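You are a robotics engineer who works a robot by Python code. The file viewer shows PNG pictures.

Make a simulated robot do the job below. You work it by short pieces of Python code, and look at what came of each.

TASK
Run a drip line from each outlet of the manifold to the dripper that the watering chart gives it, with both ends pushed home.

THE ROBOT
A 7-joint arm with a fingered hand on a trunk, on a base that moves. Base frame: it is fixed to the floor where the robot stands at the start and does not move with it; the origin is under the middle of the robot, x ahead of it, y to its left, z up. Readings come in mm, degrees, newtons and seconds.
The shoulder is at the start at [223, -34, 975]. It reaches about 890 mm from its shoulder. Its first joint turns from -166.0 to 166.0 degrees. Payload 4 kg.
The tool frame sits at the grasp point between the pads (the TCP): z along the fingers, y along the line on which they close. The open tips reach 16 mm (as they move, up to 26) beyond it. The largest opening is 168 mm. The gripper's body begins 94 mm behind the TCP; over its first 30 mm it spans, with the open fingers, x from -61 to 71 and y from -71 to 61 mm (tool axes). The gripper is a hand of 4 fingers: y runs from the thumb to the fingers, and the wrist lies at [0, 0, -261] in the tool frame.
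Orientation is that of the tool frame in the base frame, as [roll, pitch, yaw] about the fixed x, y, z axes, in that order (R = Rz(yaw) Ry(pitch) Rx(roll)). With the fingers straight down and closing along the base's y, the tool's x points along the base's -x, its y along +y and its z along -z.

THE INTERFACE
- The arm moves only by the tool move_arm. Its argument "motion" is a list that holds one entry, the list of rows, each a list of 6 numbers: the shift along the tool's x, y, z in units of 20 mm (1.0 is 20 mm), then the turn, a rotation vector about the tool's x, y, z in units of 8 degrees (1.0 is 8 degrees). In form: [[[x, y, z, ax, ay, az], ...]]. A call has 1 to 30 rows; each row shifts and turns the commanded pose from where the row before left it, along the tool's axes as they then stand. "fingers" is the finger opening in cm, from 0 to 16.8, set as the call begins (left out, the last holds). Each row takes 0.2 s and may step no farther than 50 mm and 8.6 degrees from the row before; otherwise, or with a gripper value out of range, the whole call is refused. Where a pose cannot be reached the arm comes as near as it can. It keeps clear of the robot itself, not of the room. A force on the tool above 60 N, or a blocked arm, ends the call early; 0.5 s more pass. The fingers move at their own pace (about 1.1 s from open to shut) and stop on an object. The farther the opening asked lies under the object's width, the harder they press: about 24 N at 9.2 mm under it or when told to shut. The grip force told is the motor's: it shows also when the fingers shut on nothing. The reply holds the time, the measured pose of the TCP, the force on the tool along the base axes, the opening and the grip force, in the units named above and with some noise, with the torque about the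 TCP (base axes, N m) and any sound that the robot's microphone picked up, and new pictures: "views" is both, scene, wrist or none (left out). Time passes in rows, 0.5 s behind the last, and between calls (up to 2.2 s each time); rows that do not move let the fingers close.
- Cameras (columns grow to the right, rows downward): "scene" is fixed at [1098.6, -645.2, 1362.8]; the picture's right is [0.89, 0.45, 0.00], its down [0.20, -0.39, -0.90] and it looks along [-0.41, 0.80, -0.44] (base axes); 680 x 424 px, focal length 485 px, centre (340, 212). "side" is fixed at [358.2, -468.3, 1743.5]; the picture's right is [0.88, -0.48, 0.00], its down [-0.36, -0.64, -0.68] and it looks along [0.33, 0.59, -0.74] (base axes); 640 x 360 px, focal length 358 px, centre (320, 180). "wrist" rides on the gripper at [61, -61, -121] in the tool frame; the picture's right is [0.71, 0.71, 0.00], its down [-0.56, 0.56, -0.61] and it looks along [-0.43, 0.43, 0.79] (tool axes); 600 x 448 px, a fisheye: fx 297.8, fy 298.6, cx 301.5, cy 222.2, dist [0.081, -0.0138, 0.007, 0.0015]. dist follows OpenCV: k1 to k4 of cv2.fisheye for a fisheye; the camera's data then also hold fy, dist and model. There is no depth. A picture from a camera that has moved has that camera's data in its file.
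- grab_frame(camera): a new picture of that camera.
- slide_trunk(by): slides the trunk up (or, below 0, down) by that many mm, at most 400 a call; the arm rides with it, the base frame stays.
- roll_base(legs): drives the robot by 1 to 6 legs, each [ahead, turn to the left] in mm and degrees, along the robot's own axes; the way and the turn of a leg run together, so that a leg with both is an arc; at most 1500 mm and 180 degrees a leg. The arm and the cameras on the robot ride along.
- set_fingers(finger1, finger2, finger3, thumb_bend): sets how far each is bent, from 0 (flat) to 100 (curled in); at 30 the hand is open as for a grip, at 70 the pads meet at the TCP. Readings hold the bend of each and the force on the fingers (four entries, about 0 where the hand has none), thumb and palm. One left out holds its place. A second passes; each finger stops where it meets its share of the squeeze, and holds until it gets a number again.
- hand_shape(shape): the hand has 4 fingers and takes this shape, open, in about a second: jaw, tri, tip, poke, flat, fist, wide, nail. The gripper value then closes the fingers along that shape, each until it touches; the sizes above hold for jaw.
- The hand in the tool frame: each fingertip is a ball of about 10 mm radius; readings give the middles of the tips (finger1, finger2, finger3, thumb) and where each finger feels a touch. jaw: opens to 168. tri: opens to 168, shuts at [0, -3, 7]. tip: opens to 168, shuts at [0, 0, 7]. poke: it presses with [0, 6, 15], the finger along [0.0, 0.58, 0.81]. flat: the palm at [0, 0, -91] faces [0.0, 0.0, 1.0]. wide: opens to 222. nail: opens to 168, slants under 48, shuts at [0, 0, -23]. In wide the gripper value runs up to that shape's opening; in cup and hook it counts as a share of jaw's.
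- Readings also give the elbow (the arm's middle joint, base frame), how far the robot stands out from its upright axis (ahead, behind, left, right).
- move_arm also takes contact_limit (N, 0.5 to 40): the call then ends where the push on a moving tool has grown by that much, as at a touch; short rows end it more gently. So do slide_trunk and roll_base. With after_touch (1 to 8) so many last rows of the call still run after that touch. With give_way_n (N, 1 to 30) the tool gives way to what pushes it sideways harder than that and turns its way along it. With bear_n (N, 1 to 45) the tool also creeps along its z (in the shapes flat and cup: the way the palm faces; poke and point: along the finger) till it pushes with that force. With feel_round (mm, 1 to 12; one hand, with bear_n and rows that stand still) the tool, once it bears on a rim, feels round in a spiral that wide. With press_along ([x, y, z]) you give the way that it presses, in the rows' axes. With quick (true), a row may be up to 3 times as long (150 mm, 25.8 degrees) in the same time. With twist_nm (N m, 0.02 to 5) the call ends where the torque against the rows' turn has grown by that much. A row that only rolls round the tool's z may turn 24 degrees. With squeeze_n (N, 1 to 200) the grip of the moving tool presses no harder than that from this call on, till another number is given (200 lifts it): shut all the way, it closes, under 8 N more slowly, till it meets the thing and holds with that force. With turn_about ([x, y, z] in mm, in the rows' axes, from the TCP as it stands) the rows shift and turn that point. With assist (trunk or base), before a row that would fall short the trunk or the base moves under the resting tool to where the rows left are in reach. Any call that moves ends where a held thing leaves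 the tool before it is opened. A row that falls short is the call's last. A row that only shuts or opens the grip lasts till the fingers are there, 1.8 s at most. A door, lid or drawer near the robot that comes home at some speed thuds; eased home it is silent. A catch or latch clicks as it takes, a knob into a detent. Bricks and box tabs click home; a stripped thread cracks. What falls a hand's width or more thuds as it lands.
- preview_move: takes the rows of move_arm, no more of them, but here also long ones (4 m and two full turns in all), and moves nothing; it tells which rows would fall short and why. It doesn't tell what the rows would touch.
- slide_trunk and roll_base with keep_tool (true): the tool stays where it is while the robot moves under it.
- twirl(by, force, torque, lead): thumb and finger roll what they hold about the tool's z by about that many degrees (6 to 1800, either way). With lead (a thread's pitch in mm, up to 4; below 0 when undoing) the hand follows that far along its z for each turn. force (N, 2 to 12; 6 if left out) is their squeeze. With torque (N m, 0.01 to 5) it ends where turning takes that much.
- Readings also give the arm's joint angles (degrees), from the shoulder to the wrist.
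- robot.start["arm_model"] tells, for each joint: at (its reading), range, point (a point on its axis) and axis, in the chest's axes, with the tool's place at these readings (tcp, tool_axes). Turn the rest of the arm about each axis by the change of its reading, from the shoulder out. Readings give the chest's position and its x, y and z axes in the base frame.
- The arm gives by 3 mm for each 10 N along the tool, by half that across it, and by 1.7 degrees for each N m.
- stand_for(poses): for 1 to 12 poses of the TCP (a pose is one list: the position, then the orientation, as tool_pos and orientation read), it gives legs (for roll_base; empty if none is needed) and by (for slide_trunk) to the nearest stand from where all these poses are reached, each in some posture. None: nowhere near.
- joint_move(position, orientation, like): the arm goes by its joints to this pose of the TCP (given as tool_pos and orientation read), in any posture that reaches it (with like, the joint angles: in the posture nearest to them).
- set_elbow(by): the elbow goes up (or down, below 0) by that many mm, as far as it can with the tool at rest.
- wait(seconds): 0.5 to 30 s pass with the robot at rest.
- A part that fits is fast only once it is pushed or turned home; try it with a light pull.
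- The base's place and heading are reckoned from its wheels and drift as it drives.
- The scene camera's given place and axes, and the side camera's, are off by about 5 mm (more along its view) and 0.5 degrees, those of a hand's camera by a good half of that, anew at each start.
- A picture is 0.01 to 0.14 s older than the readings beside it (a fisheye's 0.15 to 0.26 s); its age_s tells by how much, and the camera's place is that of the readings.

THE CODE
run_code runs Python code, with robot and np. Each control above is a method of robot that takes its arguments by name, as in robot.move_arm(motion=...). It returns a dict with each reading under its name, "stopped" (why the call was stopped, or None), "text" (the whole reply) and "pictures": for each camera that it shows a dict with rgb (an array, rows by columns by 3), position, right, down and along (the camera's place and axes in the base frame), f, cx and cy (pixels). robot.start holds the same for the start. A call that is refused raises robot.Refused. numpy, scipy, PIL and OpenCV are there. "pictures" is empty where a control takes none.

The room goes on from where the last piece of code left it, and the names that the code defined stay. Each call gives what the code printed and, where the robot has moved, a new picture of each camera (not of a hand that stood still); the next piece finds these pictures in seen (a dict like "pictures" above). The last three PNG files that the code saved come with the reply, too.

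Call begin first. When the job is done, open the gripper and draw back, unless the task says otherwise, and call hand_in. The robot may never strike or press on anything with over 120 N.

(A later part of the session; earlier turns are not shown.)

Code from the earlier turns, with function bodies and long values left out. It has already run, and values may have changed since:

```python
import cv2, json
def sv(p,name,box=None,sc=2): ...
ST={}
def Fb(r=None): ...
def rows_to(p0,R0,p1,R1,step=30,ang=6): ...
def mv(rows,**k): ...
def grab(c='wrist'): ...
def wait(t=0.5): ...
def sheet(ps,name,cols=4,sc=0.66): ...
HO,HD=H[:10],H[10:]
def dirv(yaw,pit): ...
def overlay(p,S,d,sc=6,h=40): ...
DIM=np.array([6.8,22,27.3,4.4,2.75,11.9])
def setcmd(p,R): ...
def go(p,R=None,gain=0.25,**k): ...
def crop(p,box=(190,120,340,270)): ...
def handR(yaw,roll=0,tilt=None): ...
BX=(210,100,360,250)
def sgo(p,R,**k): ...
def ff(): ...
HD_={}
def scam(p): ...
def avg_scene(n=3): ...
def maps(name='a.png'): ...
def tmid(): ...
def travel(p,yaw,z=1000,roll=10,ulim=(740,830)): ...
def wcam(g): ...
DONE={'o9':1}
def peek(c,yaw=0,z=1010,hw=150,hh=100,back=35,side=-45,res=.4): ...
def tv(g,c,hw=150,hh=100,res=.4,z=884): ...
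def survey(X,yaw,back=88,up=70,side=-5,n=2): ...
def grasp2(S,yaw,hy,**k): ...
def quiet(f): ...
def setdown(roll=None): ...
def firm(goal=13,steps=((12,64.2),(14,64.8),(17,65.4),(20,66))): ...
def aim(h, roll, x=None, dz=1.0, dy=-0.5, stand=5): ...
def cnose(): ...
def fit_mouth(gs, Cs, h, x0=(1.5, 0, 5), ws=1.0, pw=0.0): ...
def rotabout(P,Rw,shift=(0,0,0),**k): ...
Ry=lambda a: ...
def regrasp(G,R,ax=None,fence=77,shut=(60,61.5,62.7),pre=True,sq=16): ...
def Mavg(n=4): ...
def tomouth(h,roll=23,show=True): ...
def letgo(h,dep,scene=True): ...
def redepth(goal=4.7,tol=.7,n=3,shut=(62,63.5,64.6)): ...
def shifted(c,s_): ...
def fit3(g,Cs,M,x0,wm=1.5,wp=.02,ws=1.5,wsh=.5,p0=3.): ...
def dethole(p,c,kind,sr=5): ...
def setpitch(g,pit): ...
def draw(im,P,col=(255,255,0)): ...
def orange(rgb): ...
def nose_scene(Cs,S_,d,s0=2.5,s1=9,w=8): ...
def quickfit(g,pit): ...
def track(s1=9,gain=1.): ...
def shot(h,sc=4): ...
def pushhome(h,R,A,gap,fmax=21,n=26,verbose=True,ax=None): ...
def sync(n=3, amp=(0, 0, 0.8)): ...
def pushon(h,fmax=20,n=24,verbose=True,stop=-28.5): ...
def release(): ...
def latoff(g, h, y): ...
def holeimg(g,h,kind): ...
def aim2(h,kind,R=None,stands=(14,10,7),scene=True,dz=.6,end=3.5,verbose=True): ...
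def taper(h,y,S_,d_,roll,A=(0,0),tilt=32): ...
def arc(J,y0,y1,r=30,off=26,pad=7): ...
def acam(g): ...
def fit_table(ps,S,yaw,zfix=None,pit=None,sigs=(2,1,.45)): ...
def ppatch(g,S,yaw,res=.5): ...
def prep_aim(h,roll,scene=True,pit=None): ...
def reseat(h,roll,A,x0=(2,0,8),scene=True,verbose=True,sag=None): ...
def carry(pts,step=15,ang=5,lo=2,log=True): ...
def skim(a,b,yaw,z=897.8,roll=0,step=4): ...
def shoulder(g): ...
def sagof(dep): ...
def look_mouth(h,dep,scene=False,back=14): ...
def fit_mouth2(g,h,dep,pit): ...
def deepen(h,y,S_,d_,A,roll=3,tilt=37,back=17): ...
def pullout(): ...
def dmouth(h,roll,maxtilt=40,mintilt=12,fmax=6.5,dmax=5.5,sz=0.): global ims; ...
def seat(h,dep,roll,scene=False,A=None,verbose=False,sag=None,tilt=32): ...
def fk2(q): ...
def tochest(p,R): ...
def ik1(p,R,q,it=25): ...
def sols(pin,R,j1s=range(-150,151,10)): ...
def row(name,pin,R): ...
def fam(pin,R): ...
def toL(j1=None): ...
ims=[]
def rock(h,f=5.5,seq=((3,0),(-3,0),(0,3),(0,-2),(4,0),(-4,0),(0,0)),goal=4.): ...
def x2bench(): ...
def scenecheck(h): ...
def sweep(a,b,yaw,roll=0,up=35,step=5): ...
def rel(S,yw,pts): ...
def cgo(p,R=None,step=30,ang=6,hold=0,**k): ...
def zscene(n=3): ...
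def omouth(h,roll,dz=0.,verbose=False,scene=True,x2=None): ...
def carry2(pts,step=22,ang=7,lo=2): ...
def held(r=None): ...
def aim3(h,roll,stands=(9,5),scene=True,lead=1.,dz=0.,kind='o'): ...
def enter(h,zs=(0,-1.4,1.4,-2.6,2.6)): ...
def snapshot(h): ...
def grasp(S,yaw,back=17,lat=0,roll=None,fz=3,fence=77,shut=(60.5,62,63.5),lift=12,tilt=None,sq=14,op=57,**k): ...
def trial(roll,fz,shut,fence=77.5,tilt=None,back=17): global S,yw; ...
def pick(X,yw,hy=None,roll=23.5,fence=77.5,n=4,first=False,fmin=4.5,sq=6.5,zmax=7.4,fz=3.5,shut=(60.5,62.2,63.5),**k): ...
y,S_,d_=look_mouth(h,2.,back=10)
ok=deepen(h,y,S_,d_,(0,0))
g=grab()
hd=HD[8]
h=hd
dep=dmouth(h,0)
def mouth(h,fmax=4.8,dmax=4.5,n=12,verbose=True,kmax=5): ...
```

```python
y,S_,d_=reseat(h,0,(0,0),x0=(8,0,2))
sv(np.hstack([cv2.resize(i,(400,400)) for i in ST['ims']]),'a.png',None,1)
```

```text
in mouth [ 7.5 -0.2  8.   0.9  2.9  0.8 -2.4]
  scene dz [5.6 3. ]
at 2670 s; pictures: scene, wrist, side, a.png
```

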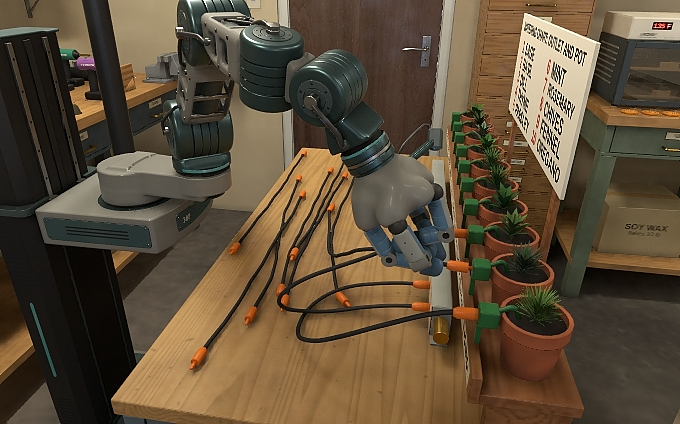

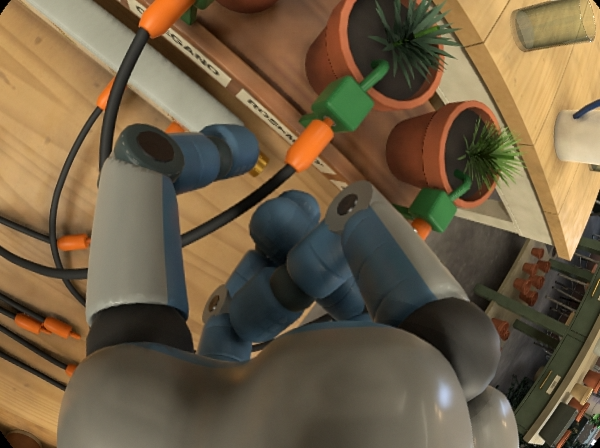

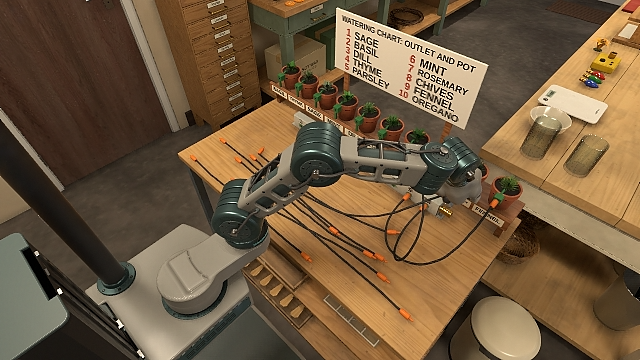

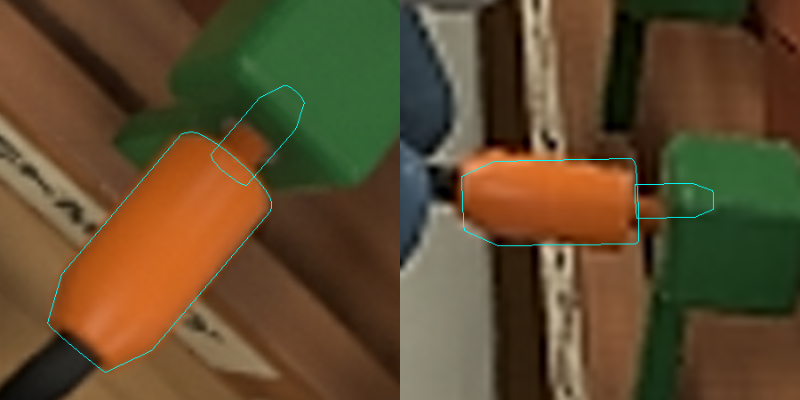

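```python
def sagof(dep): return float(np.clip(12-1.7*dep,1,10))
y[2]=.5;d_=dirv(y[1],y[2]);S_=h+(y[0]-DIM[5])*d_
if taper(h,y,S_,d_,0,(0,0)):
    L=pushon(h,verbose=True);g=grab();sv(overlay(wcam(g),h,dirv(0,0),5,45),'a.png',None,1)
```

```text
gripped [-4.7  0.3 -0.1] (12.4, 10.9) [[4.6, -4.6, 6.1], [4.7, -13.5, 8.1]]
  level -1.0 [-7.   0.4 -0.3] (12.8, 11.6) [[4.6, -5.5, 7.3], [3.5, -13.5, 7.8]]
   [-35.8   0.2  -0.3] F [-9.1  0.1  0.4] (13.8, 11.8) [ 4.8 -9.5  5. ] []
   [-35.7   0.2   0.8] F [-11.5  -0.3   0.1] (13.5, 11.2) [ 5.2 -8.4  4.4] []
   [-34.1   0.2  -1.6] F [-17.1   1.8   0. ] (13.2, 13.8) [ 5.5 -8.2  3.5] []
   [-34.6  -0.2  -2.1] F [-17.7   3.2   0.1] (11.9, 14.9) [ 5.1 -8.8  4.1] []
   [-34.5   0.   -1.7] F [-18.2   1.6  -1.4] (12.7, 15.4) [ 5.4 -9.1  3.8] []
   [-32.3   1.5  -0.3] F [-17.5   1.5   0.1] (12.3, 13.7) [ 5.3 -8.7  4. ] []
   [-31.5  -1.7  -1.7] F [-18.5   2.5  -0.5] (11.5, 14.3) [ 5.3 -9.7  3.8] []
   [-31.6  -1.7  -1.5] F [-17.    2.2   0.1] (11.2, 14.7) [ 4.4 -8.6  3.5] []
   [-31.    1.1  -0.8] F [-18.6   2.   -1.6] (13.0, 15.3) [ 5.2 -8.5  4. ] []
   [-31.1   1.4  -1.2] F [-19.7   0.6  -0.2] (13.8, 14.2) [ 5.2 -8.2  4.2] []
   [-29.6  -0.6  -1.7] F [-20.7   1.7   0.2] (12.8, 14.7) [ 5.5 -8.5  3.3] []
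   [-29.6  -0.7  -1.5] F [-20.    2.3  -0.2] (12.0, 15.1) [ 4.8 -8.4  3.7] []
   [-31.6   0.4  -0.3] F [-18.8   2.   -1.4] (11.8, 15.4) [ 4.8 -7.9  3.5] []
  end: at [-30.5   0.1  -1.2] F [-19.8   1.6  -0.4] steps 13 from -35.8 touch [[5.7, -4.3, 1.2], [3.8, -11.5, 5.7]] (11.8, 15.4)
at 2688 s; pictures: scene, wrist, side, a.png
```

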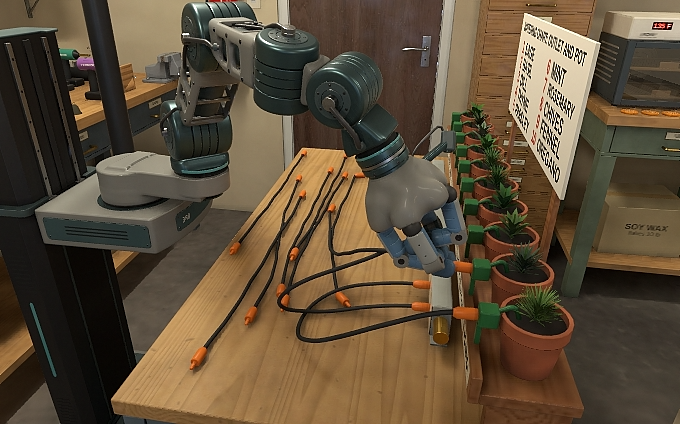

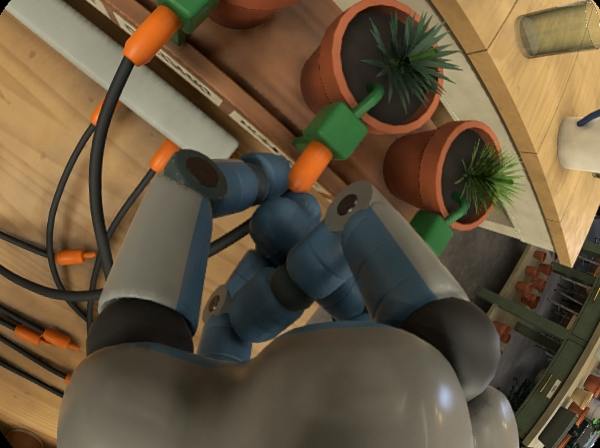

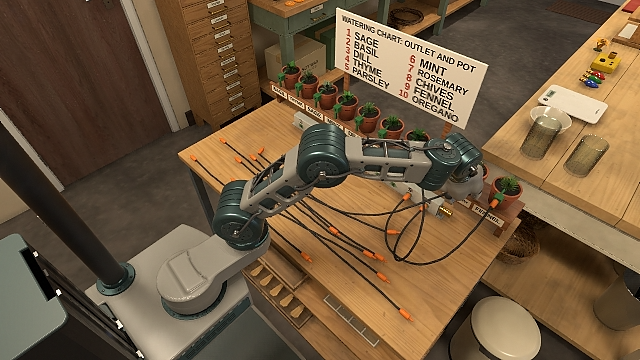

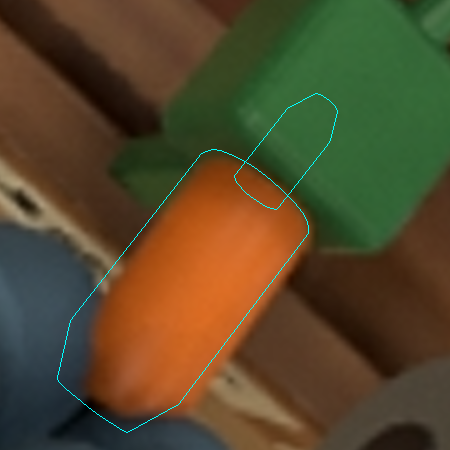

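```python
L=pushon(h,fmax=22,n=8,verbose=False,stop=-27.5)
release(); go(ST['cp']+[-25,0,40])
sgo([790,-300,1105],handR(0,0));Cs=avg_scene(3)
sgo([740,0,1105],handR(10,10));sgo([720,250,1100],handR(20,20));maps('a.png')
c=scam(Cs);sv(np.hstack([overlay(c,HD[j],dirv(0,0),6,30) for j in (7,8,9)]),'b.png',None,1)
```

```text
end: at [-30.9   0.4  -0.8] F [-22.4   2.5  -0.9] steps 6 from -30.7 touch [[4.5, -5.2, 0.6], [3.9, -11.9, 6.8]] (11.0, 16.7)
at 2705 s; pictures: scene, wrist, side, a.png, b.png
```

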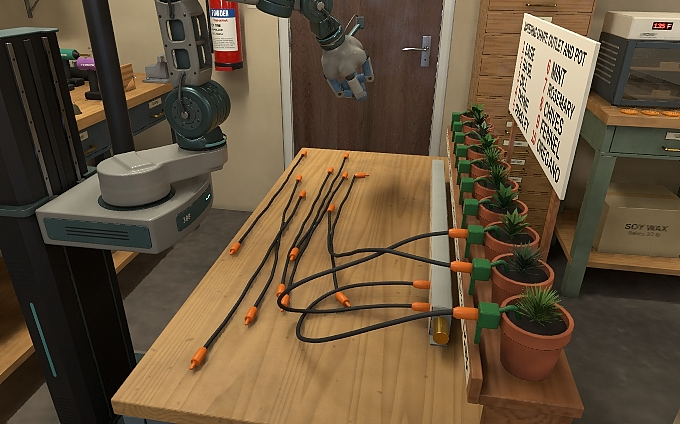

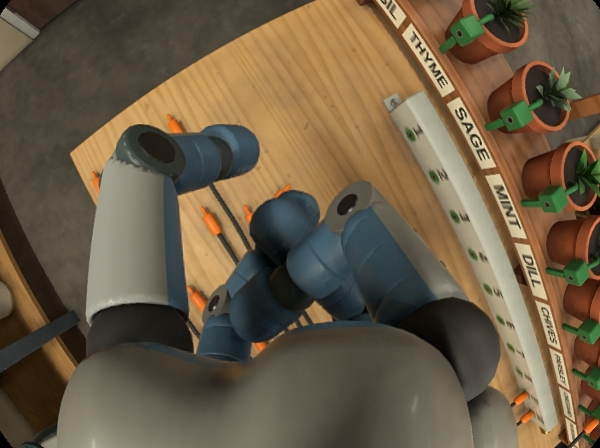

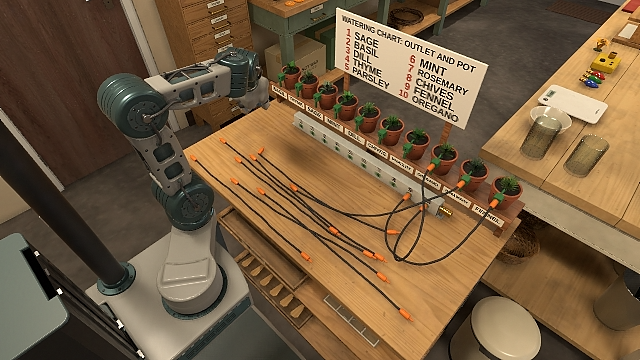

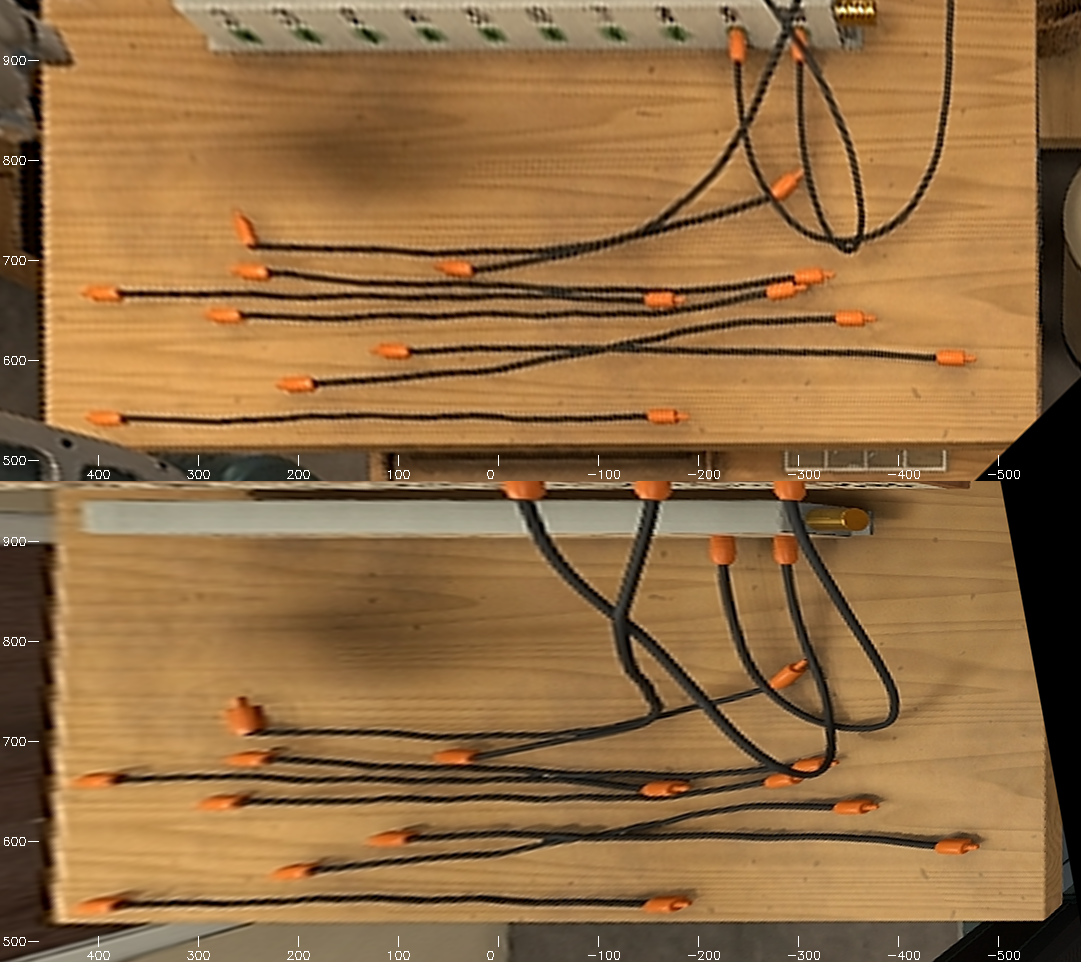

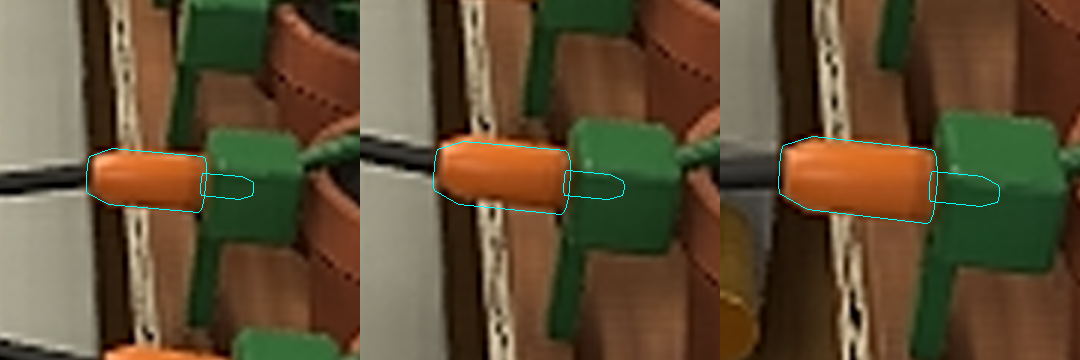

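```python
DONE['d9']=1
g=peek([688,50],yaw=45,z=985,back=75,side=-15);i1=tv(g,[690,50],120,60,.4);sv(i1,'a.png',None,1);print(ST['r']['joint angles'])
```

```text
[-21.4, 81.3, -7.3, 139.4, -50.3, 54.3, 29.2]
at 2710 s; pictures: scene, wrist, side, a.png
```

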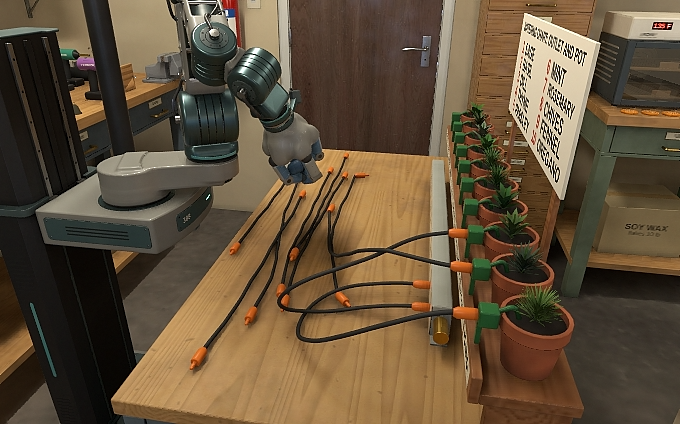

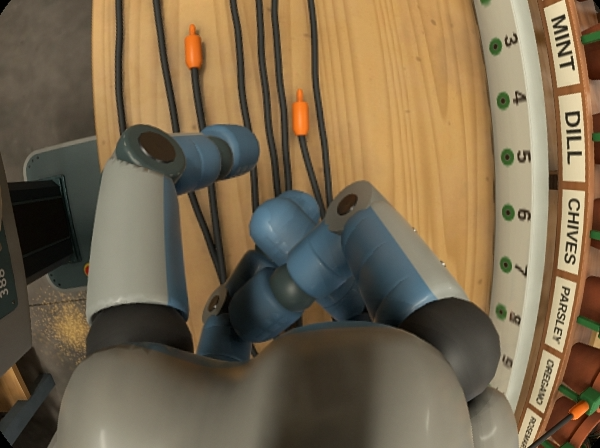

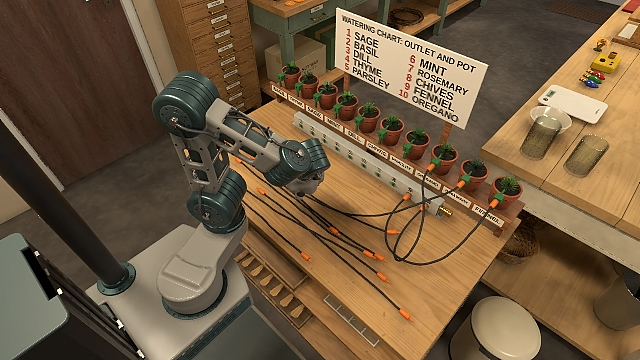

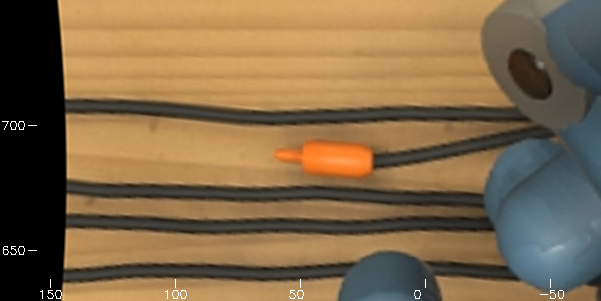

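```python
sweep([690,80],[[724,72],[729,30],[733,-20]],30)
sweep([690,82],[[664,74],[662,20]],30)
travel(np.array([688,-20]),88,z=960,roll=20)
S,yw,hy=survey([688,49],88,up=60);sv(ST['P'],'a.png',None,1)
```

```text
thumb z 893.4 892.6
thumb z 892.8 894.0
survey [672.1  45.9 886.3] 99.0 0.18 cable {33: np.float64(0.5), 43: np.float64(0.5), 53: np.float64(0.0), 63: np.float64(-1.8), 73: np.float64(-2.2)} hand yaw 99.7
at 2738 s; pictures: scene, wrist, side, a.png
```

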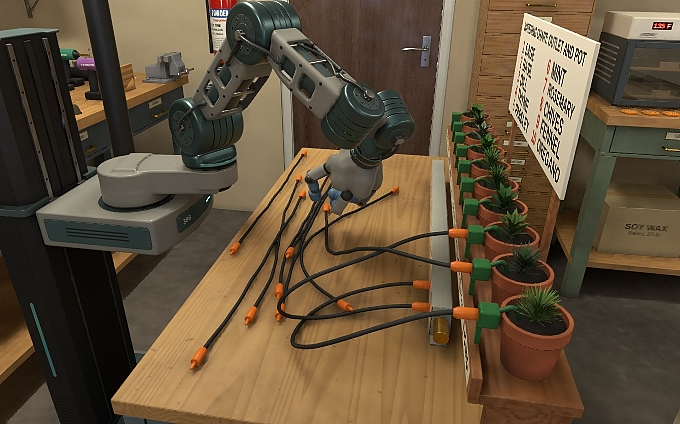

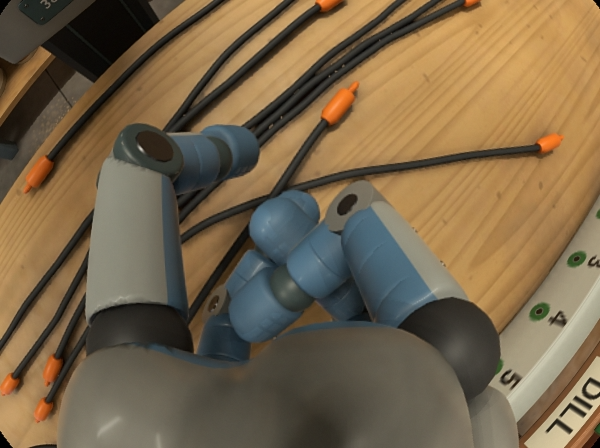

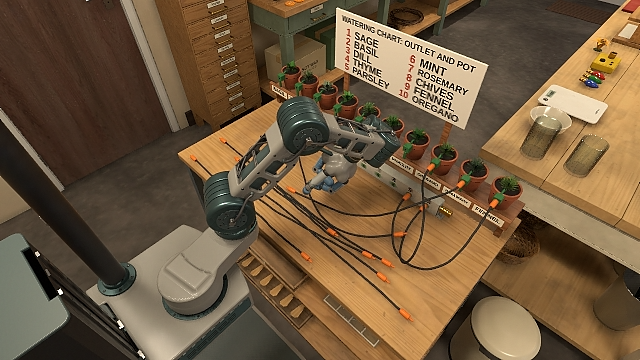

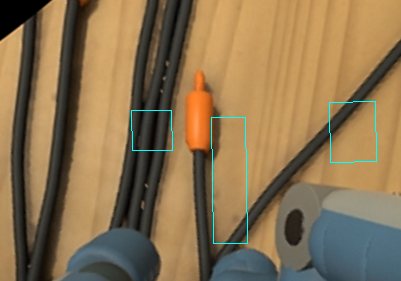

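```python
travel(np.array([680,40]),30,z=950,roll=0)
sweep([668,76],[[646,68],[650,12]],30)
g=peek([685,-20],yaw=30,z=975,back=75,side=-10);i1=tv(g,[700,-10],130,80,.3);sv(i1,'a.png',None,1)
```

```text
thumb z 891.5 893.5
at 2753 s; pictures: scene, wrist, side, a.png
```

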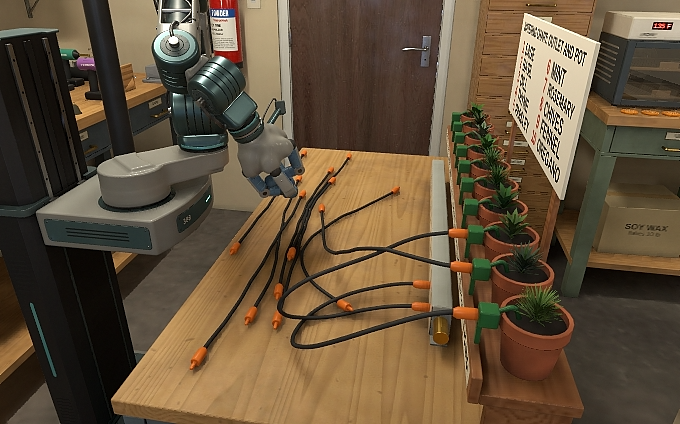

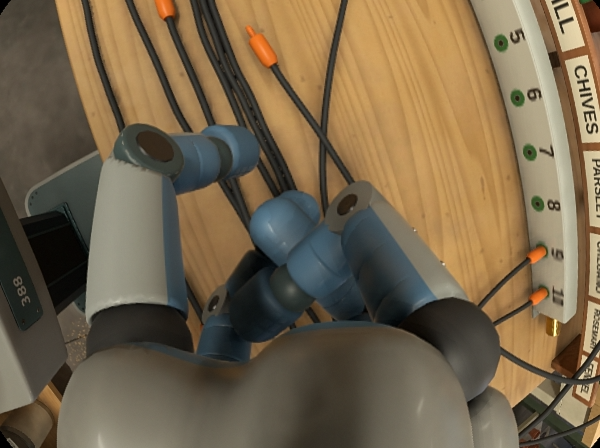

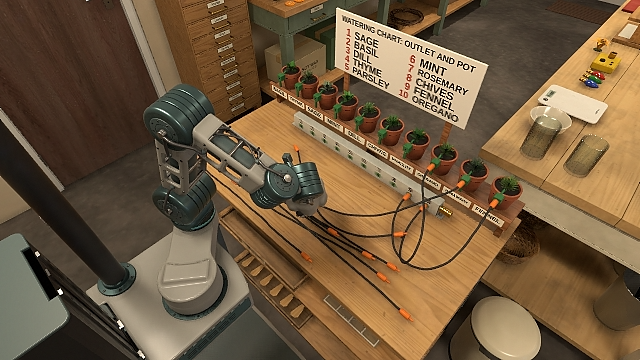

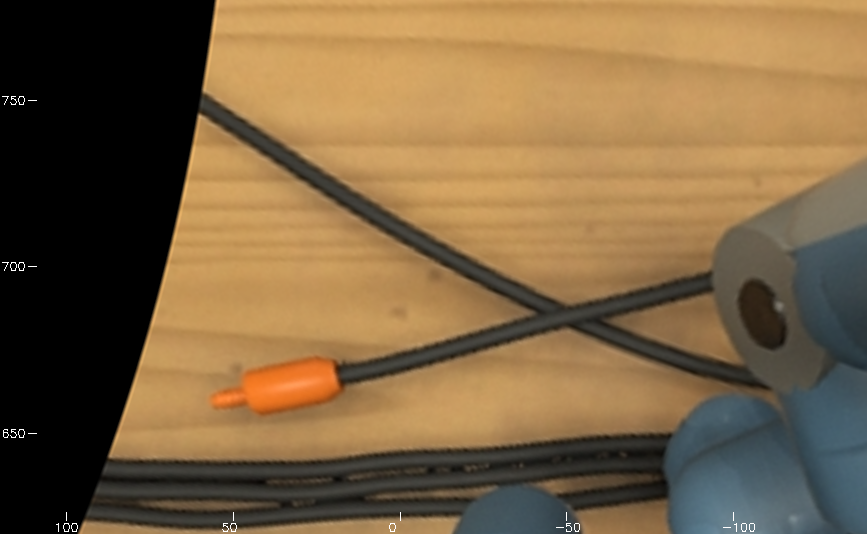

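```python
def enter(h,zs=(0,-1.4,1.4,-2.6,2.6),dy=0.):
    for k,z in enumerate(zs):
        if k: quickfit(grab(),HD_['x'][4])
        e=h+[-1.2,dy,z]-cnose();p=ST['cp']+e
        rows=rows_to(ST['cp'],ST['cR'],p,ST['cR'],5)+rows_to(p,ST['cR'],p+[3.9,0,0],ST['cR'],2)+[[0.]*6]*2;r=mv(rows);setcmd(p+[3.9,0,0],ST['cR']);held(r);F=Fb()
        x5=HD_['x'][5];slip=x5-shoulder(grab());dep=cnose()[0]-h[0]+F[0]*.4-slip
        print('   probe z',z,'dep',round(dep,1),'slip',round(slip,1),F,ff())
        if -F[0]<2.6 and dep>1.4:
            cgo(ST['cp']+np.r_[0,np.clip(F[1:]*.9,-1,1)*(np.abs(F[1:])>.4)]);return True
        held(cgo(ST['cp']+[-5,0,0]))
    return False
h=HO[6]
travel(np.array([675,-30]),98,z=960,roll=20)
S,yw,hy=survey([661,46],100,up=60);P=ST['P'].copy()
ok=pick(S,yw,hy+1,op=59.5,lat=-7,n=3);print(ok,ST['r']['time'])
if ok:
    carry2([([680,32,905],90,23),([715,25,912],70,22),([775,-12,914],45,20),([830,-80,910],18,18),([856,h[1],904],0,16)]);print(ff(),tmid())
    aim3(h,16,lead=0,dz=-1.)
    if enter(h,zs=(-1,-2.3,.4,-3.4,1.7)): dep=mouth(h)
    print(ST['r']['time']);sv(snapshot(h),'a.png',None,1)
else: sv(P,'a.png',None,1)
```

```text
survey [661.3  43.2 886.3] 101.8 0.16 cable {33: np.float64(0.5), 43: np.float64(0.5), 53: np.float64(0.0), 63: np.float64(-0.5), 73: np.float64(-1.0)} hand yaw 101.8
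down 3.1 (3.8, 0.1) [890.8 893. ] shut 4.4 (4.3, 6.9) [891.2 890.2] up (4.3, 3.9) [77.0, 63.0]
   hold [  2.2  -5.    3.    0.1 -19.4   8.1] (4.5, 4.0)
too high (np.float64(2.8), (0.0, 0.0), array([890.9, 892. ]))
F [-0.6  0.1  2.8] contact at [699.1  -5.9] fence [696.9  30.1 890.9]
too high (np.float64(2.6), (0.1, 0.0), array([892.5, 894.6]))
F [-1.  -0.3  1.7] contact at [707.2   3.8] fence [700.5  29.4 892.6]
False 2806.8
at 2807 s; pictures: scene, wrist, side, a.png
```

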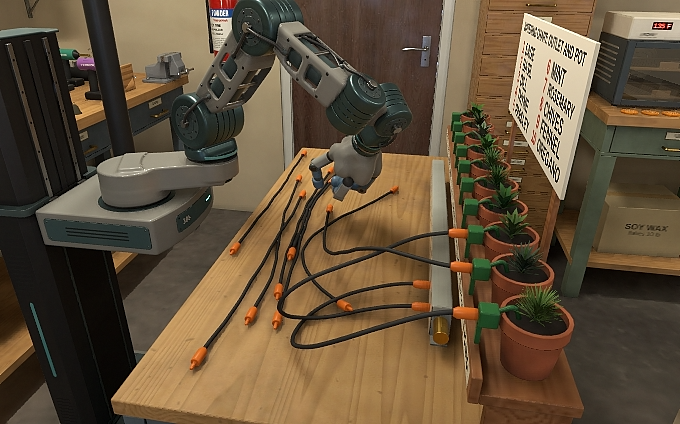

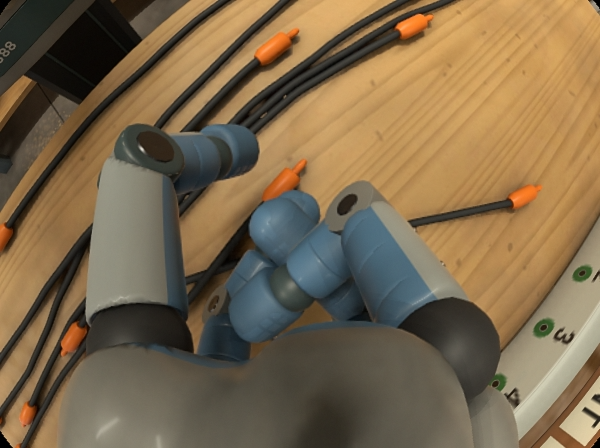

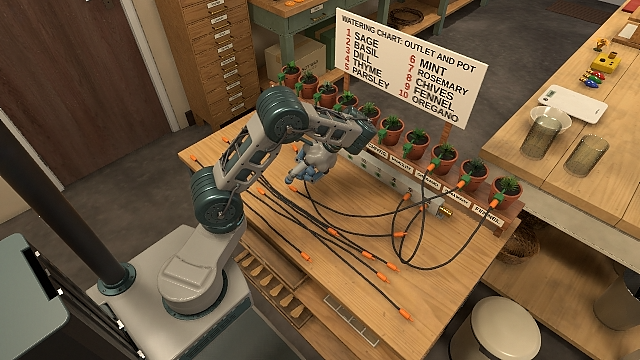

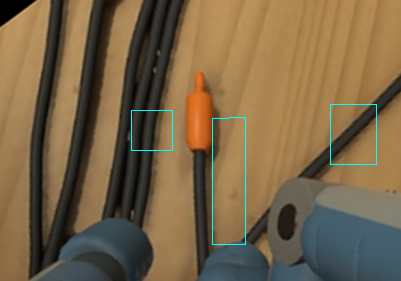

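```python
S,yw,hy=survey([676,44],100,up=60);P=ST['P'].copy()
ok=pick(S,yw,hy,op=57,lat=1.5,n=2,sq=8,fmin=4,zmax=8.3,roll=24.5);print(ok,ST['r']['time'])
def to_o7():
    global dep
    carry2([([690,32,905],90,23),([720,25,912],70,22),([775,-12,914],45,20),([830,-80,910],18,18),([856,h[1],904],0,16)]);print(ff(),tmid())
    aim3(h,16,lead=0,dz=-1.)
    if enter(h,zs=(-1,-2.3,.4,-3.4,1.7)): dep=mouth(h)
    print(ST['r']['time']);sv(snapshot(h),'a.png',None,1)
if ok: to_o7()
else: sv(P,'a.png',None,1)
```

```text
survey [679.7  45.  886.3] 94.4 0.19 cable {33: np.float64(1.0), 43: np.float64(0.5), 53: np.float64(0.2), 63: np.float64(0.0), 73: np.float64(-0.8)} hand yaw 94.4
too high (np.float64(2.8), (0.1, 0.0), array([891.6, 898.3]))
F [-0.1 -0.   2.6] contact at [702.6  -5.5] fence [698.9  27.5 891.6]
down 3.5 (2.4, 0.0) [889.7 896.4] shut 3.6 (4.5, 3.4) [889.6 890.1] up (6.9, 6.2) [77.0, 63.0]
   hold [ -0.   -7.2   0.9   0.6 -19.4   7.2] (6.9, 6.1)
True 2834.1
(6.9, 6.2) [ -0.1 -13.3   3.9]
   aim 9 m 0.93 hole-nose [8.9 0.8] E [-0.6 -0.7 -0.7] scene 0.2 x [ 2.1 12.8  0.8  0.2  0.  18. ] (6.8, 6.3)
   aim 5 m 0.9 hole-nose [4.3 0. ] E [-0.3 -0.7 -0.6] scene -0.1 x [ 2.1 12.7  0.7  0.3  0.  17.9] (6.8, 6.2)
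   probe z -1 dep 1.8 slip -0.1 [-2.5  0.5  0.1] (6.4, 6.1)
  mouth 2.3/3.2/-0.0/-0.2(+0.0) 2.8/3.8/+0.9/-0.4(+0.8) 2.7/4.4/-0.6/+0.6(-0.6) 3.4/3.1/+0.1/-0.8(+1.5) 3.5/4.6/+0.5/+1.1(-1.2) 4.1/3.7/-0.2/-0.7(+2.0) | lat [ 0.7 -0.7] slip 0.7 F [-3.9  0.   0.5] (7.6, 6.8)
2845.4
at 2845 s; pictures: scene, wrist, side, a.png
```

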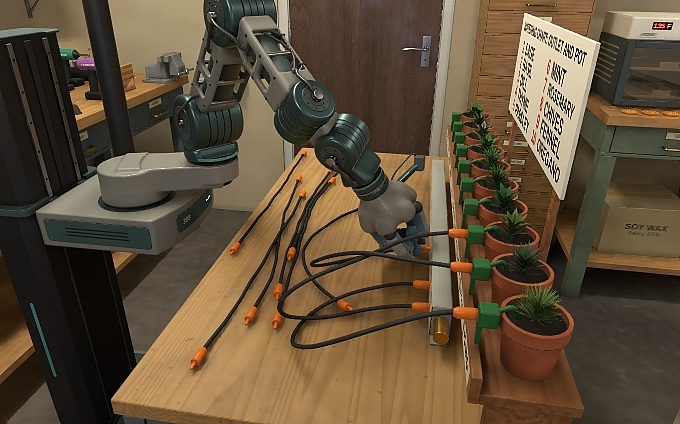

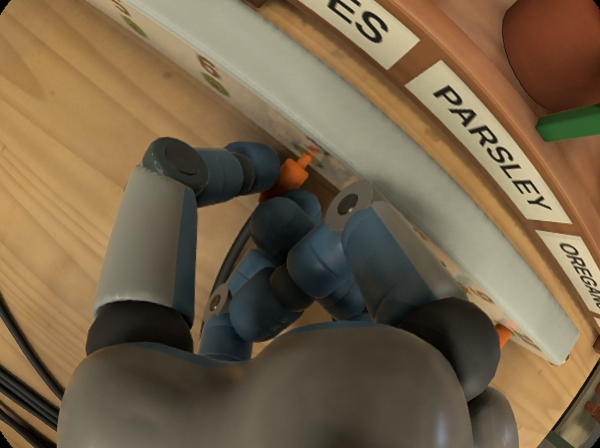

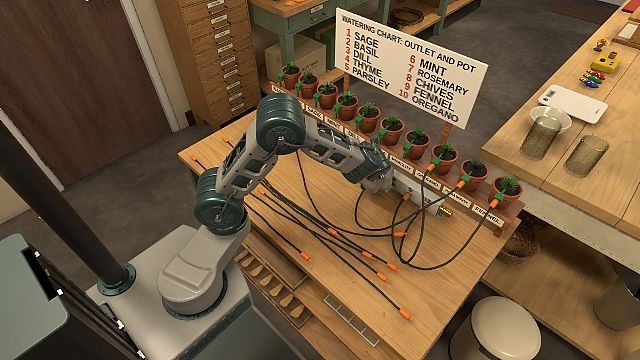

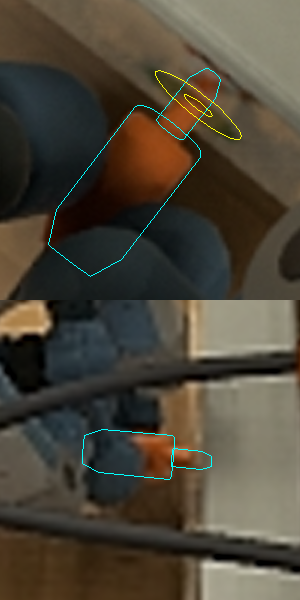

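```python
L=seat(h,dep,14,scene=False,verbose=True,A=(.3,-.5))
sv(np.hstack([cv2.resize(i,(400,400)) for i in ST['ims'][-2:]]),'a.png',None,1)
```

```text
in mouth [  3.8  -3.8 -12.8] [ 4.8 -3.4  5.5 -4.2 -1.7]
  gripped [-2.1  0.3  0. ] (7.2, 6.9) [[4.4, -4.8, 0.3], [5.2, -12.3, 3.6]]
  level 3.0 [-4.   0.9 -0.1] (7.0, 7.8) [[4.8, -5.4, 0.3], [5.0, -12.4, 4.4]]
   [-37.    1.2  -1.8] F [-7.8  1.2 -0.2] (6.1, 9.6) [ 5.7 -8.3  4.4] []
   [-36.3   0.8  -2. ] F [-10.7   1.5  -0.3] (6.8, 10.5) [ 5.5 -8.2  3.4] []
   [-33.2   0.3  -4.1] F [-9.9  1.7 -0.6] (5.8, 10.2) [ 4.9 -9.   2.9] []
   [-31.6  -0.8  -2.8] F [-14.    2.9  -0.9] (6.8, 12.0) [ 5.6 -8.3  3.5] []
   [-31.5   0.1  -2.3] F [-14.6   2.4  -2. ] (8.3, 12.8) [ 5.3 -8.7  1.3] []
   [-30.3   3.3  -2.4] F [-17.4   1.1   0.5] (11.2, 13.8) [ 5.3 -9.2  1.9] []
   [-30.3   3.3  -2.6] F [-20.2   1.1   0.3] (12.3, 14.5) [ 5.8 -8.8  2. ] []
   [-30.4   3.1  -2.5] F [-18.5   2.    0.2] (11.2, 15.2) [ 4.8 -9.   1.3] []
   [-30.3   3.2  -2.2] F [-20.3   1.8  -1.8] (12.0, 16.4) [ 5.2 -8.9  2.7] []
   [-30.3   3.3  -2.3] F [-20.1  -0.1  -0.2] (12.6, 15.1) [ 4.9 -9.   1.9] []
   [-30.3   3.2  -2.6] F [-18.2   1.    0.5] (11.6, 14.1) [ 4.7 -9.1  1.7] []
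  end: at [-30.3   3.2  -2.4] F [-19.3   1.1  -0.3] steps 11 from -37.0 touch [[4.7, -5.1, -1.6], [4.7, -13.1, 5.0]] (11.6, 14.1)
at 2868 s; pictures: scene, wrist, side, a.png
```

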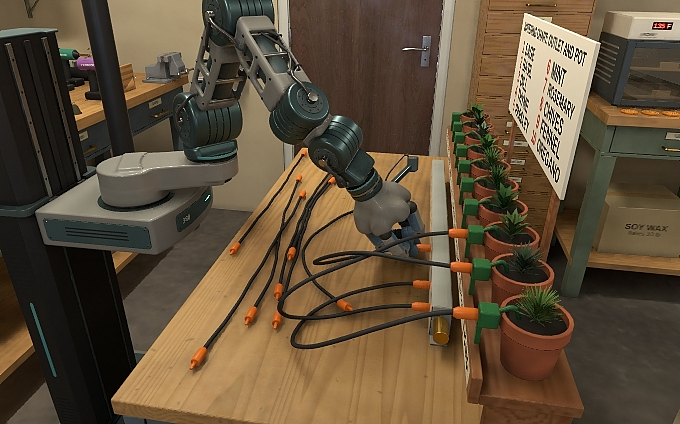

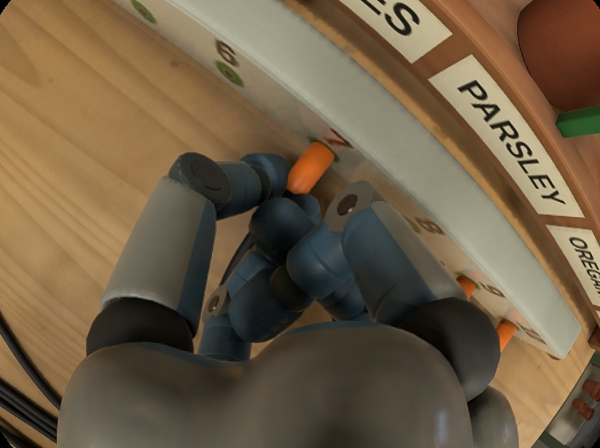

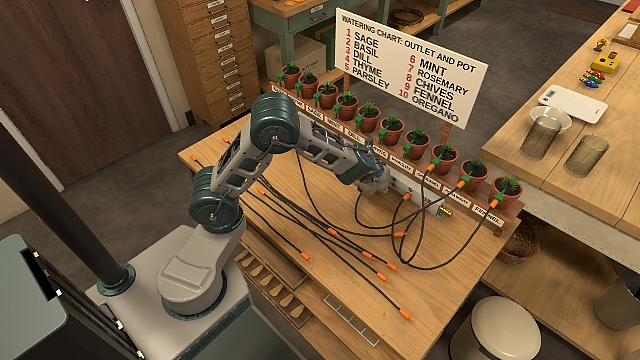

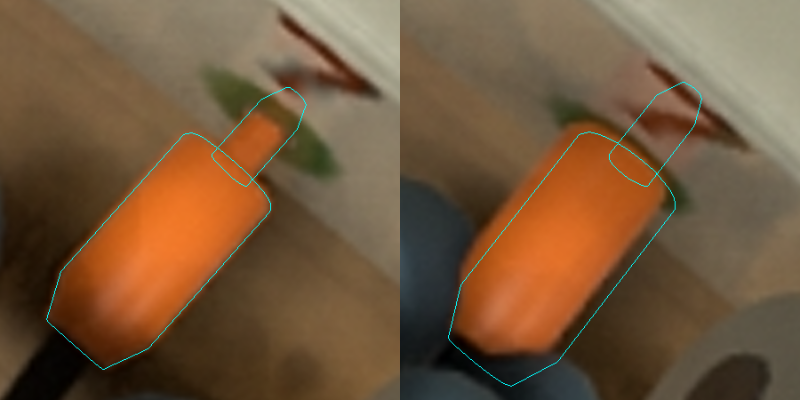

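```python
DONE['o7']=1
release();go(ST['cp']+[-10,25,50])
S,yw,hy=None,None,None
travel(np.array([780,60]),30,z=1010,roll=15)
wait(.5);g=grab();i1=tv(g,[780,130],130,110,.4);sv(i1,'b.png',None,1)
sgo([760,250,1100],handR(20,20)); maps('a.png')
```

```text
at 2879 s; pictures: scene, wrist, side, b.png, a.png
```

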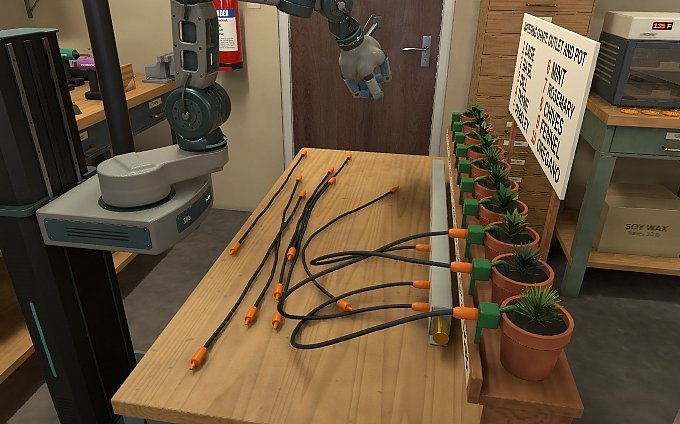

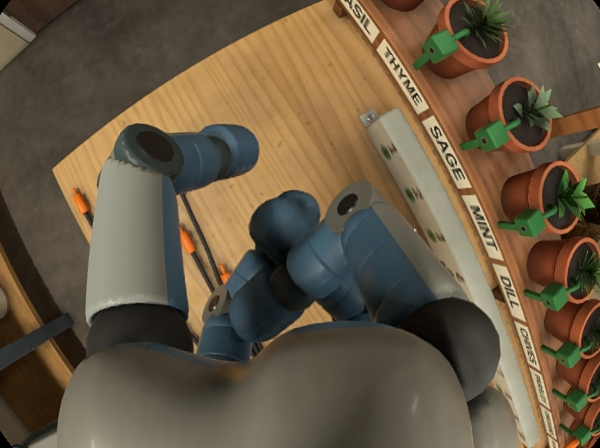

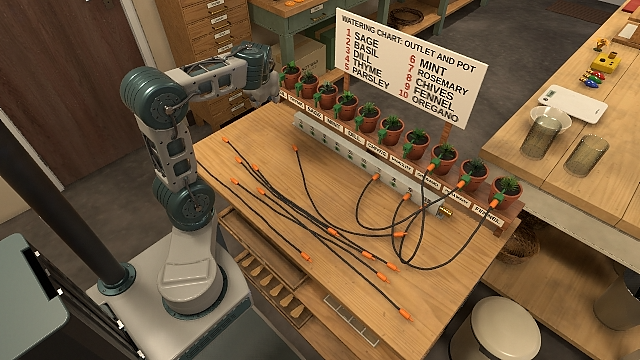

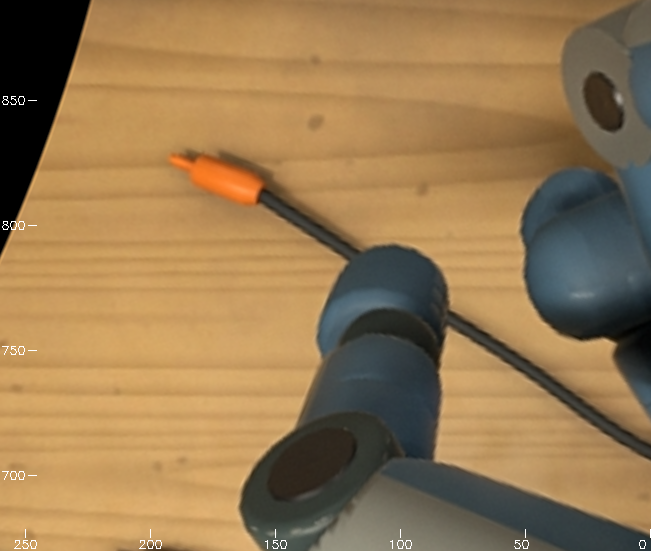

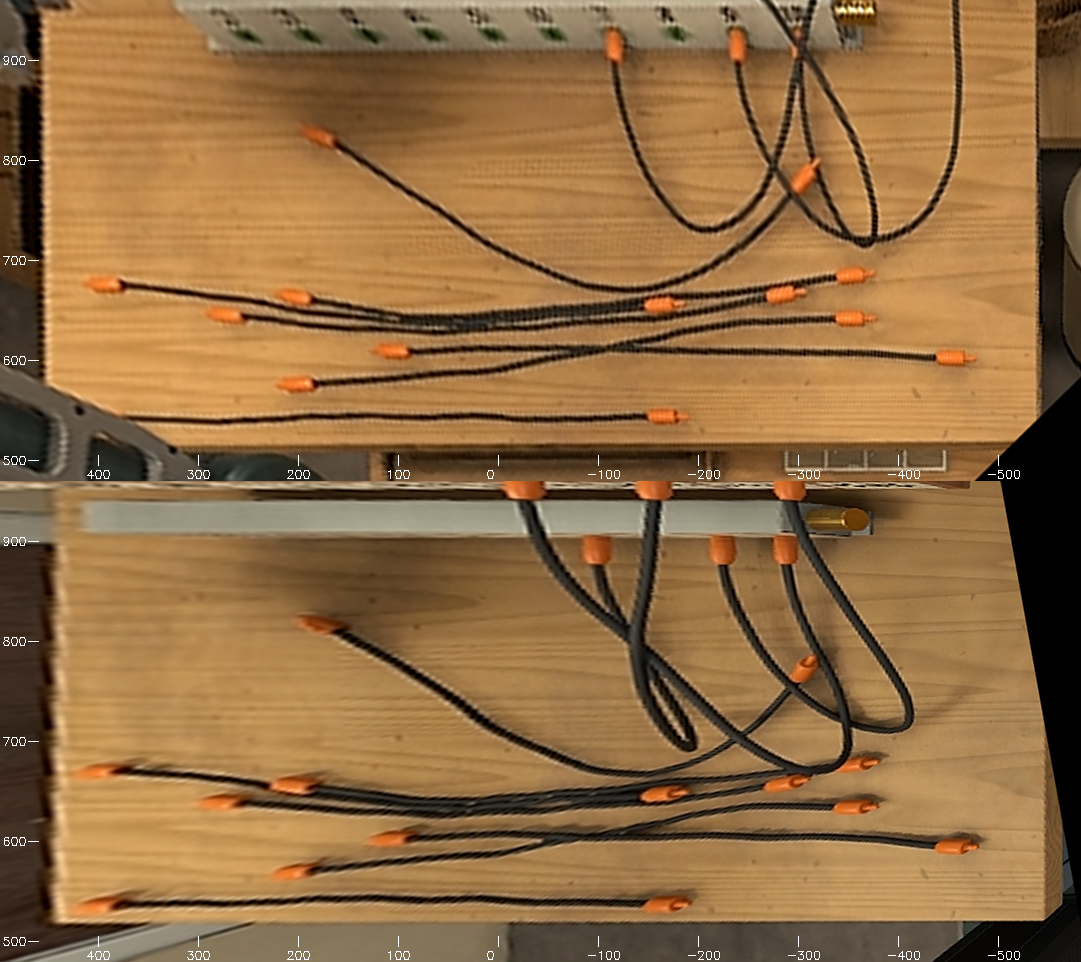

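```python
def omouth(h,roll,side='L',scene=True,dz=-.8):
    aim3(h,roll,lead=0 if side=='L' else 1.5,dz=dz,scene=scene)
    if enter(h,zs=dz+np.array([0,-1.3,1.4,-2.4,2.7]),dy=0 if side=='L' else .6): return mouth(h)
    return None
h=HO[0]
travel(np.array([790,120]),60,z=975,roll=20)
S,yw,hy=survey([824,183],64,up=75);P=ST['P'].copy()
ok=pick(S,yw,yw-4,n=3,sq=8,fmin=4,zmax=8.,roll=24);print(ok,ST['r']['time'])
if ok:
    carry2([([815,185,903],50,22),([828,215,906],22,20),([856,h[1],904],0,18)]);print(ff(),tmid())
    dep=omouth(h,18,scene=False,dz=-.5);sv(snapshot(h),'a.png',None,1)
else: sv(P,'a.png',None,1)
```

```text
survey [820.7 181.2 886.3] 68.1 0.13 cable {33: np.float64(2.0), 43: np.float64(4.2), 53: np.float64(6.2), 63: np.float64(8.2), 73: np.float64(10.2)} hand yaw 68.1
down 4.5 (5.4, 0.0) [891.  895.4] shut 6.0 (5.5, 8.3) [890.6 890.6] up (5.8, 4.8) [77.0, 63.0]
   hold [  2.1  -5.9   0.4   0.3 -19.2   7.3] (5.7, 4.8)
True 2896.6
(6.0, 4.8) [ -1.  -12.8   2.9]
   aim 9 m 0.9 hole-nose [7.5 0.7] E [ 1.  -0.7 -0.6] scene 0 x [ 1.8 12.7  0.8  1.3  0.  18.2] (6.1, 4.8)
   aim 5 m 0.91 hole-nose [5.8 0.9] E [ 1.  -1.1 -0.8] scene 0 x [ 1.8 12.8  0.8  1.2  0.  18.3] (6.2, 4.8)
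   probe z -0.5 dep 2.6 slip -0.2 [-0.8 -0.1  0.1] (6.5, 5.1)
  mouth 2.8/2.0/-0.5/+0.1(+0.0) 3.0/3.1/+0.1/+0.1(+0.0) 4.3/3.3/-0.6/-0.4(+0.8) 4.3/4.0/-0.3/-0.2(-0.6) 4.5/2.8/-0.2/-1.0(+1.5) | lat [-0.2 -0.2] slip 1.0 F [-2.7  0.4 -1.1] (6.4, 5.3)
at 2906 s; pictures: scene, wrist, side, a.png
```

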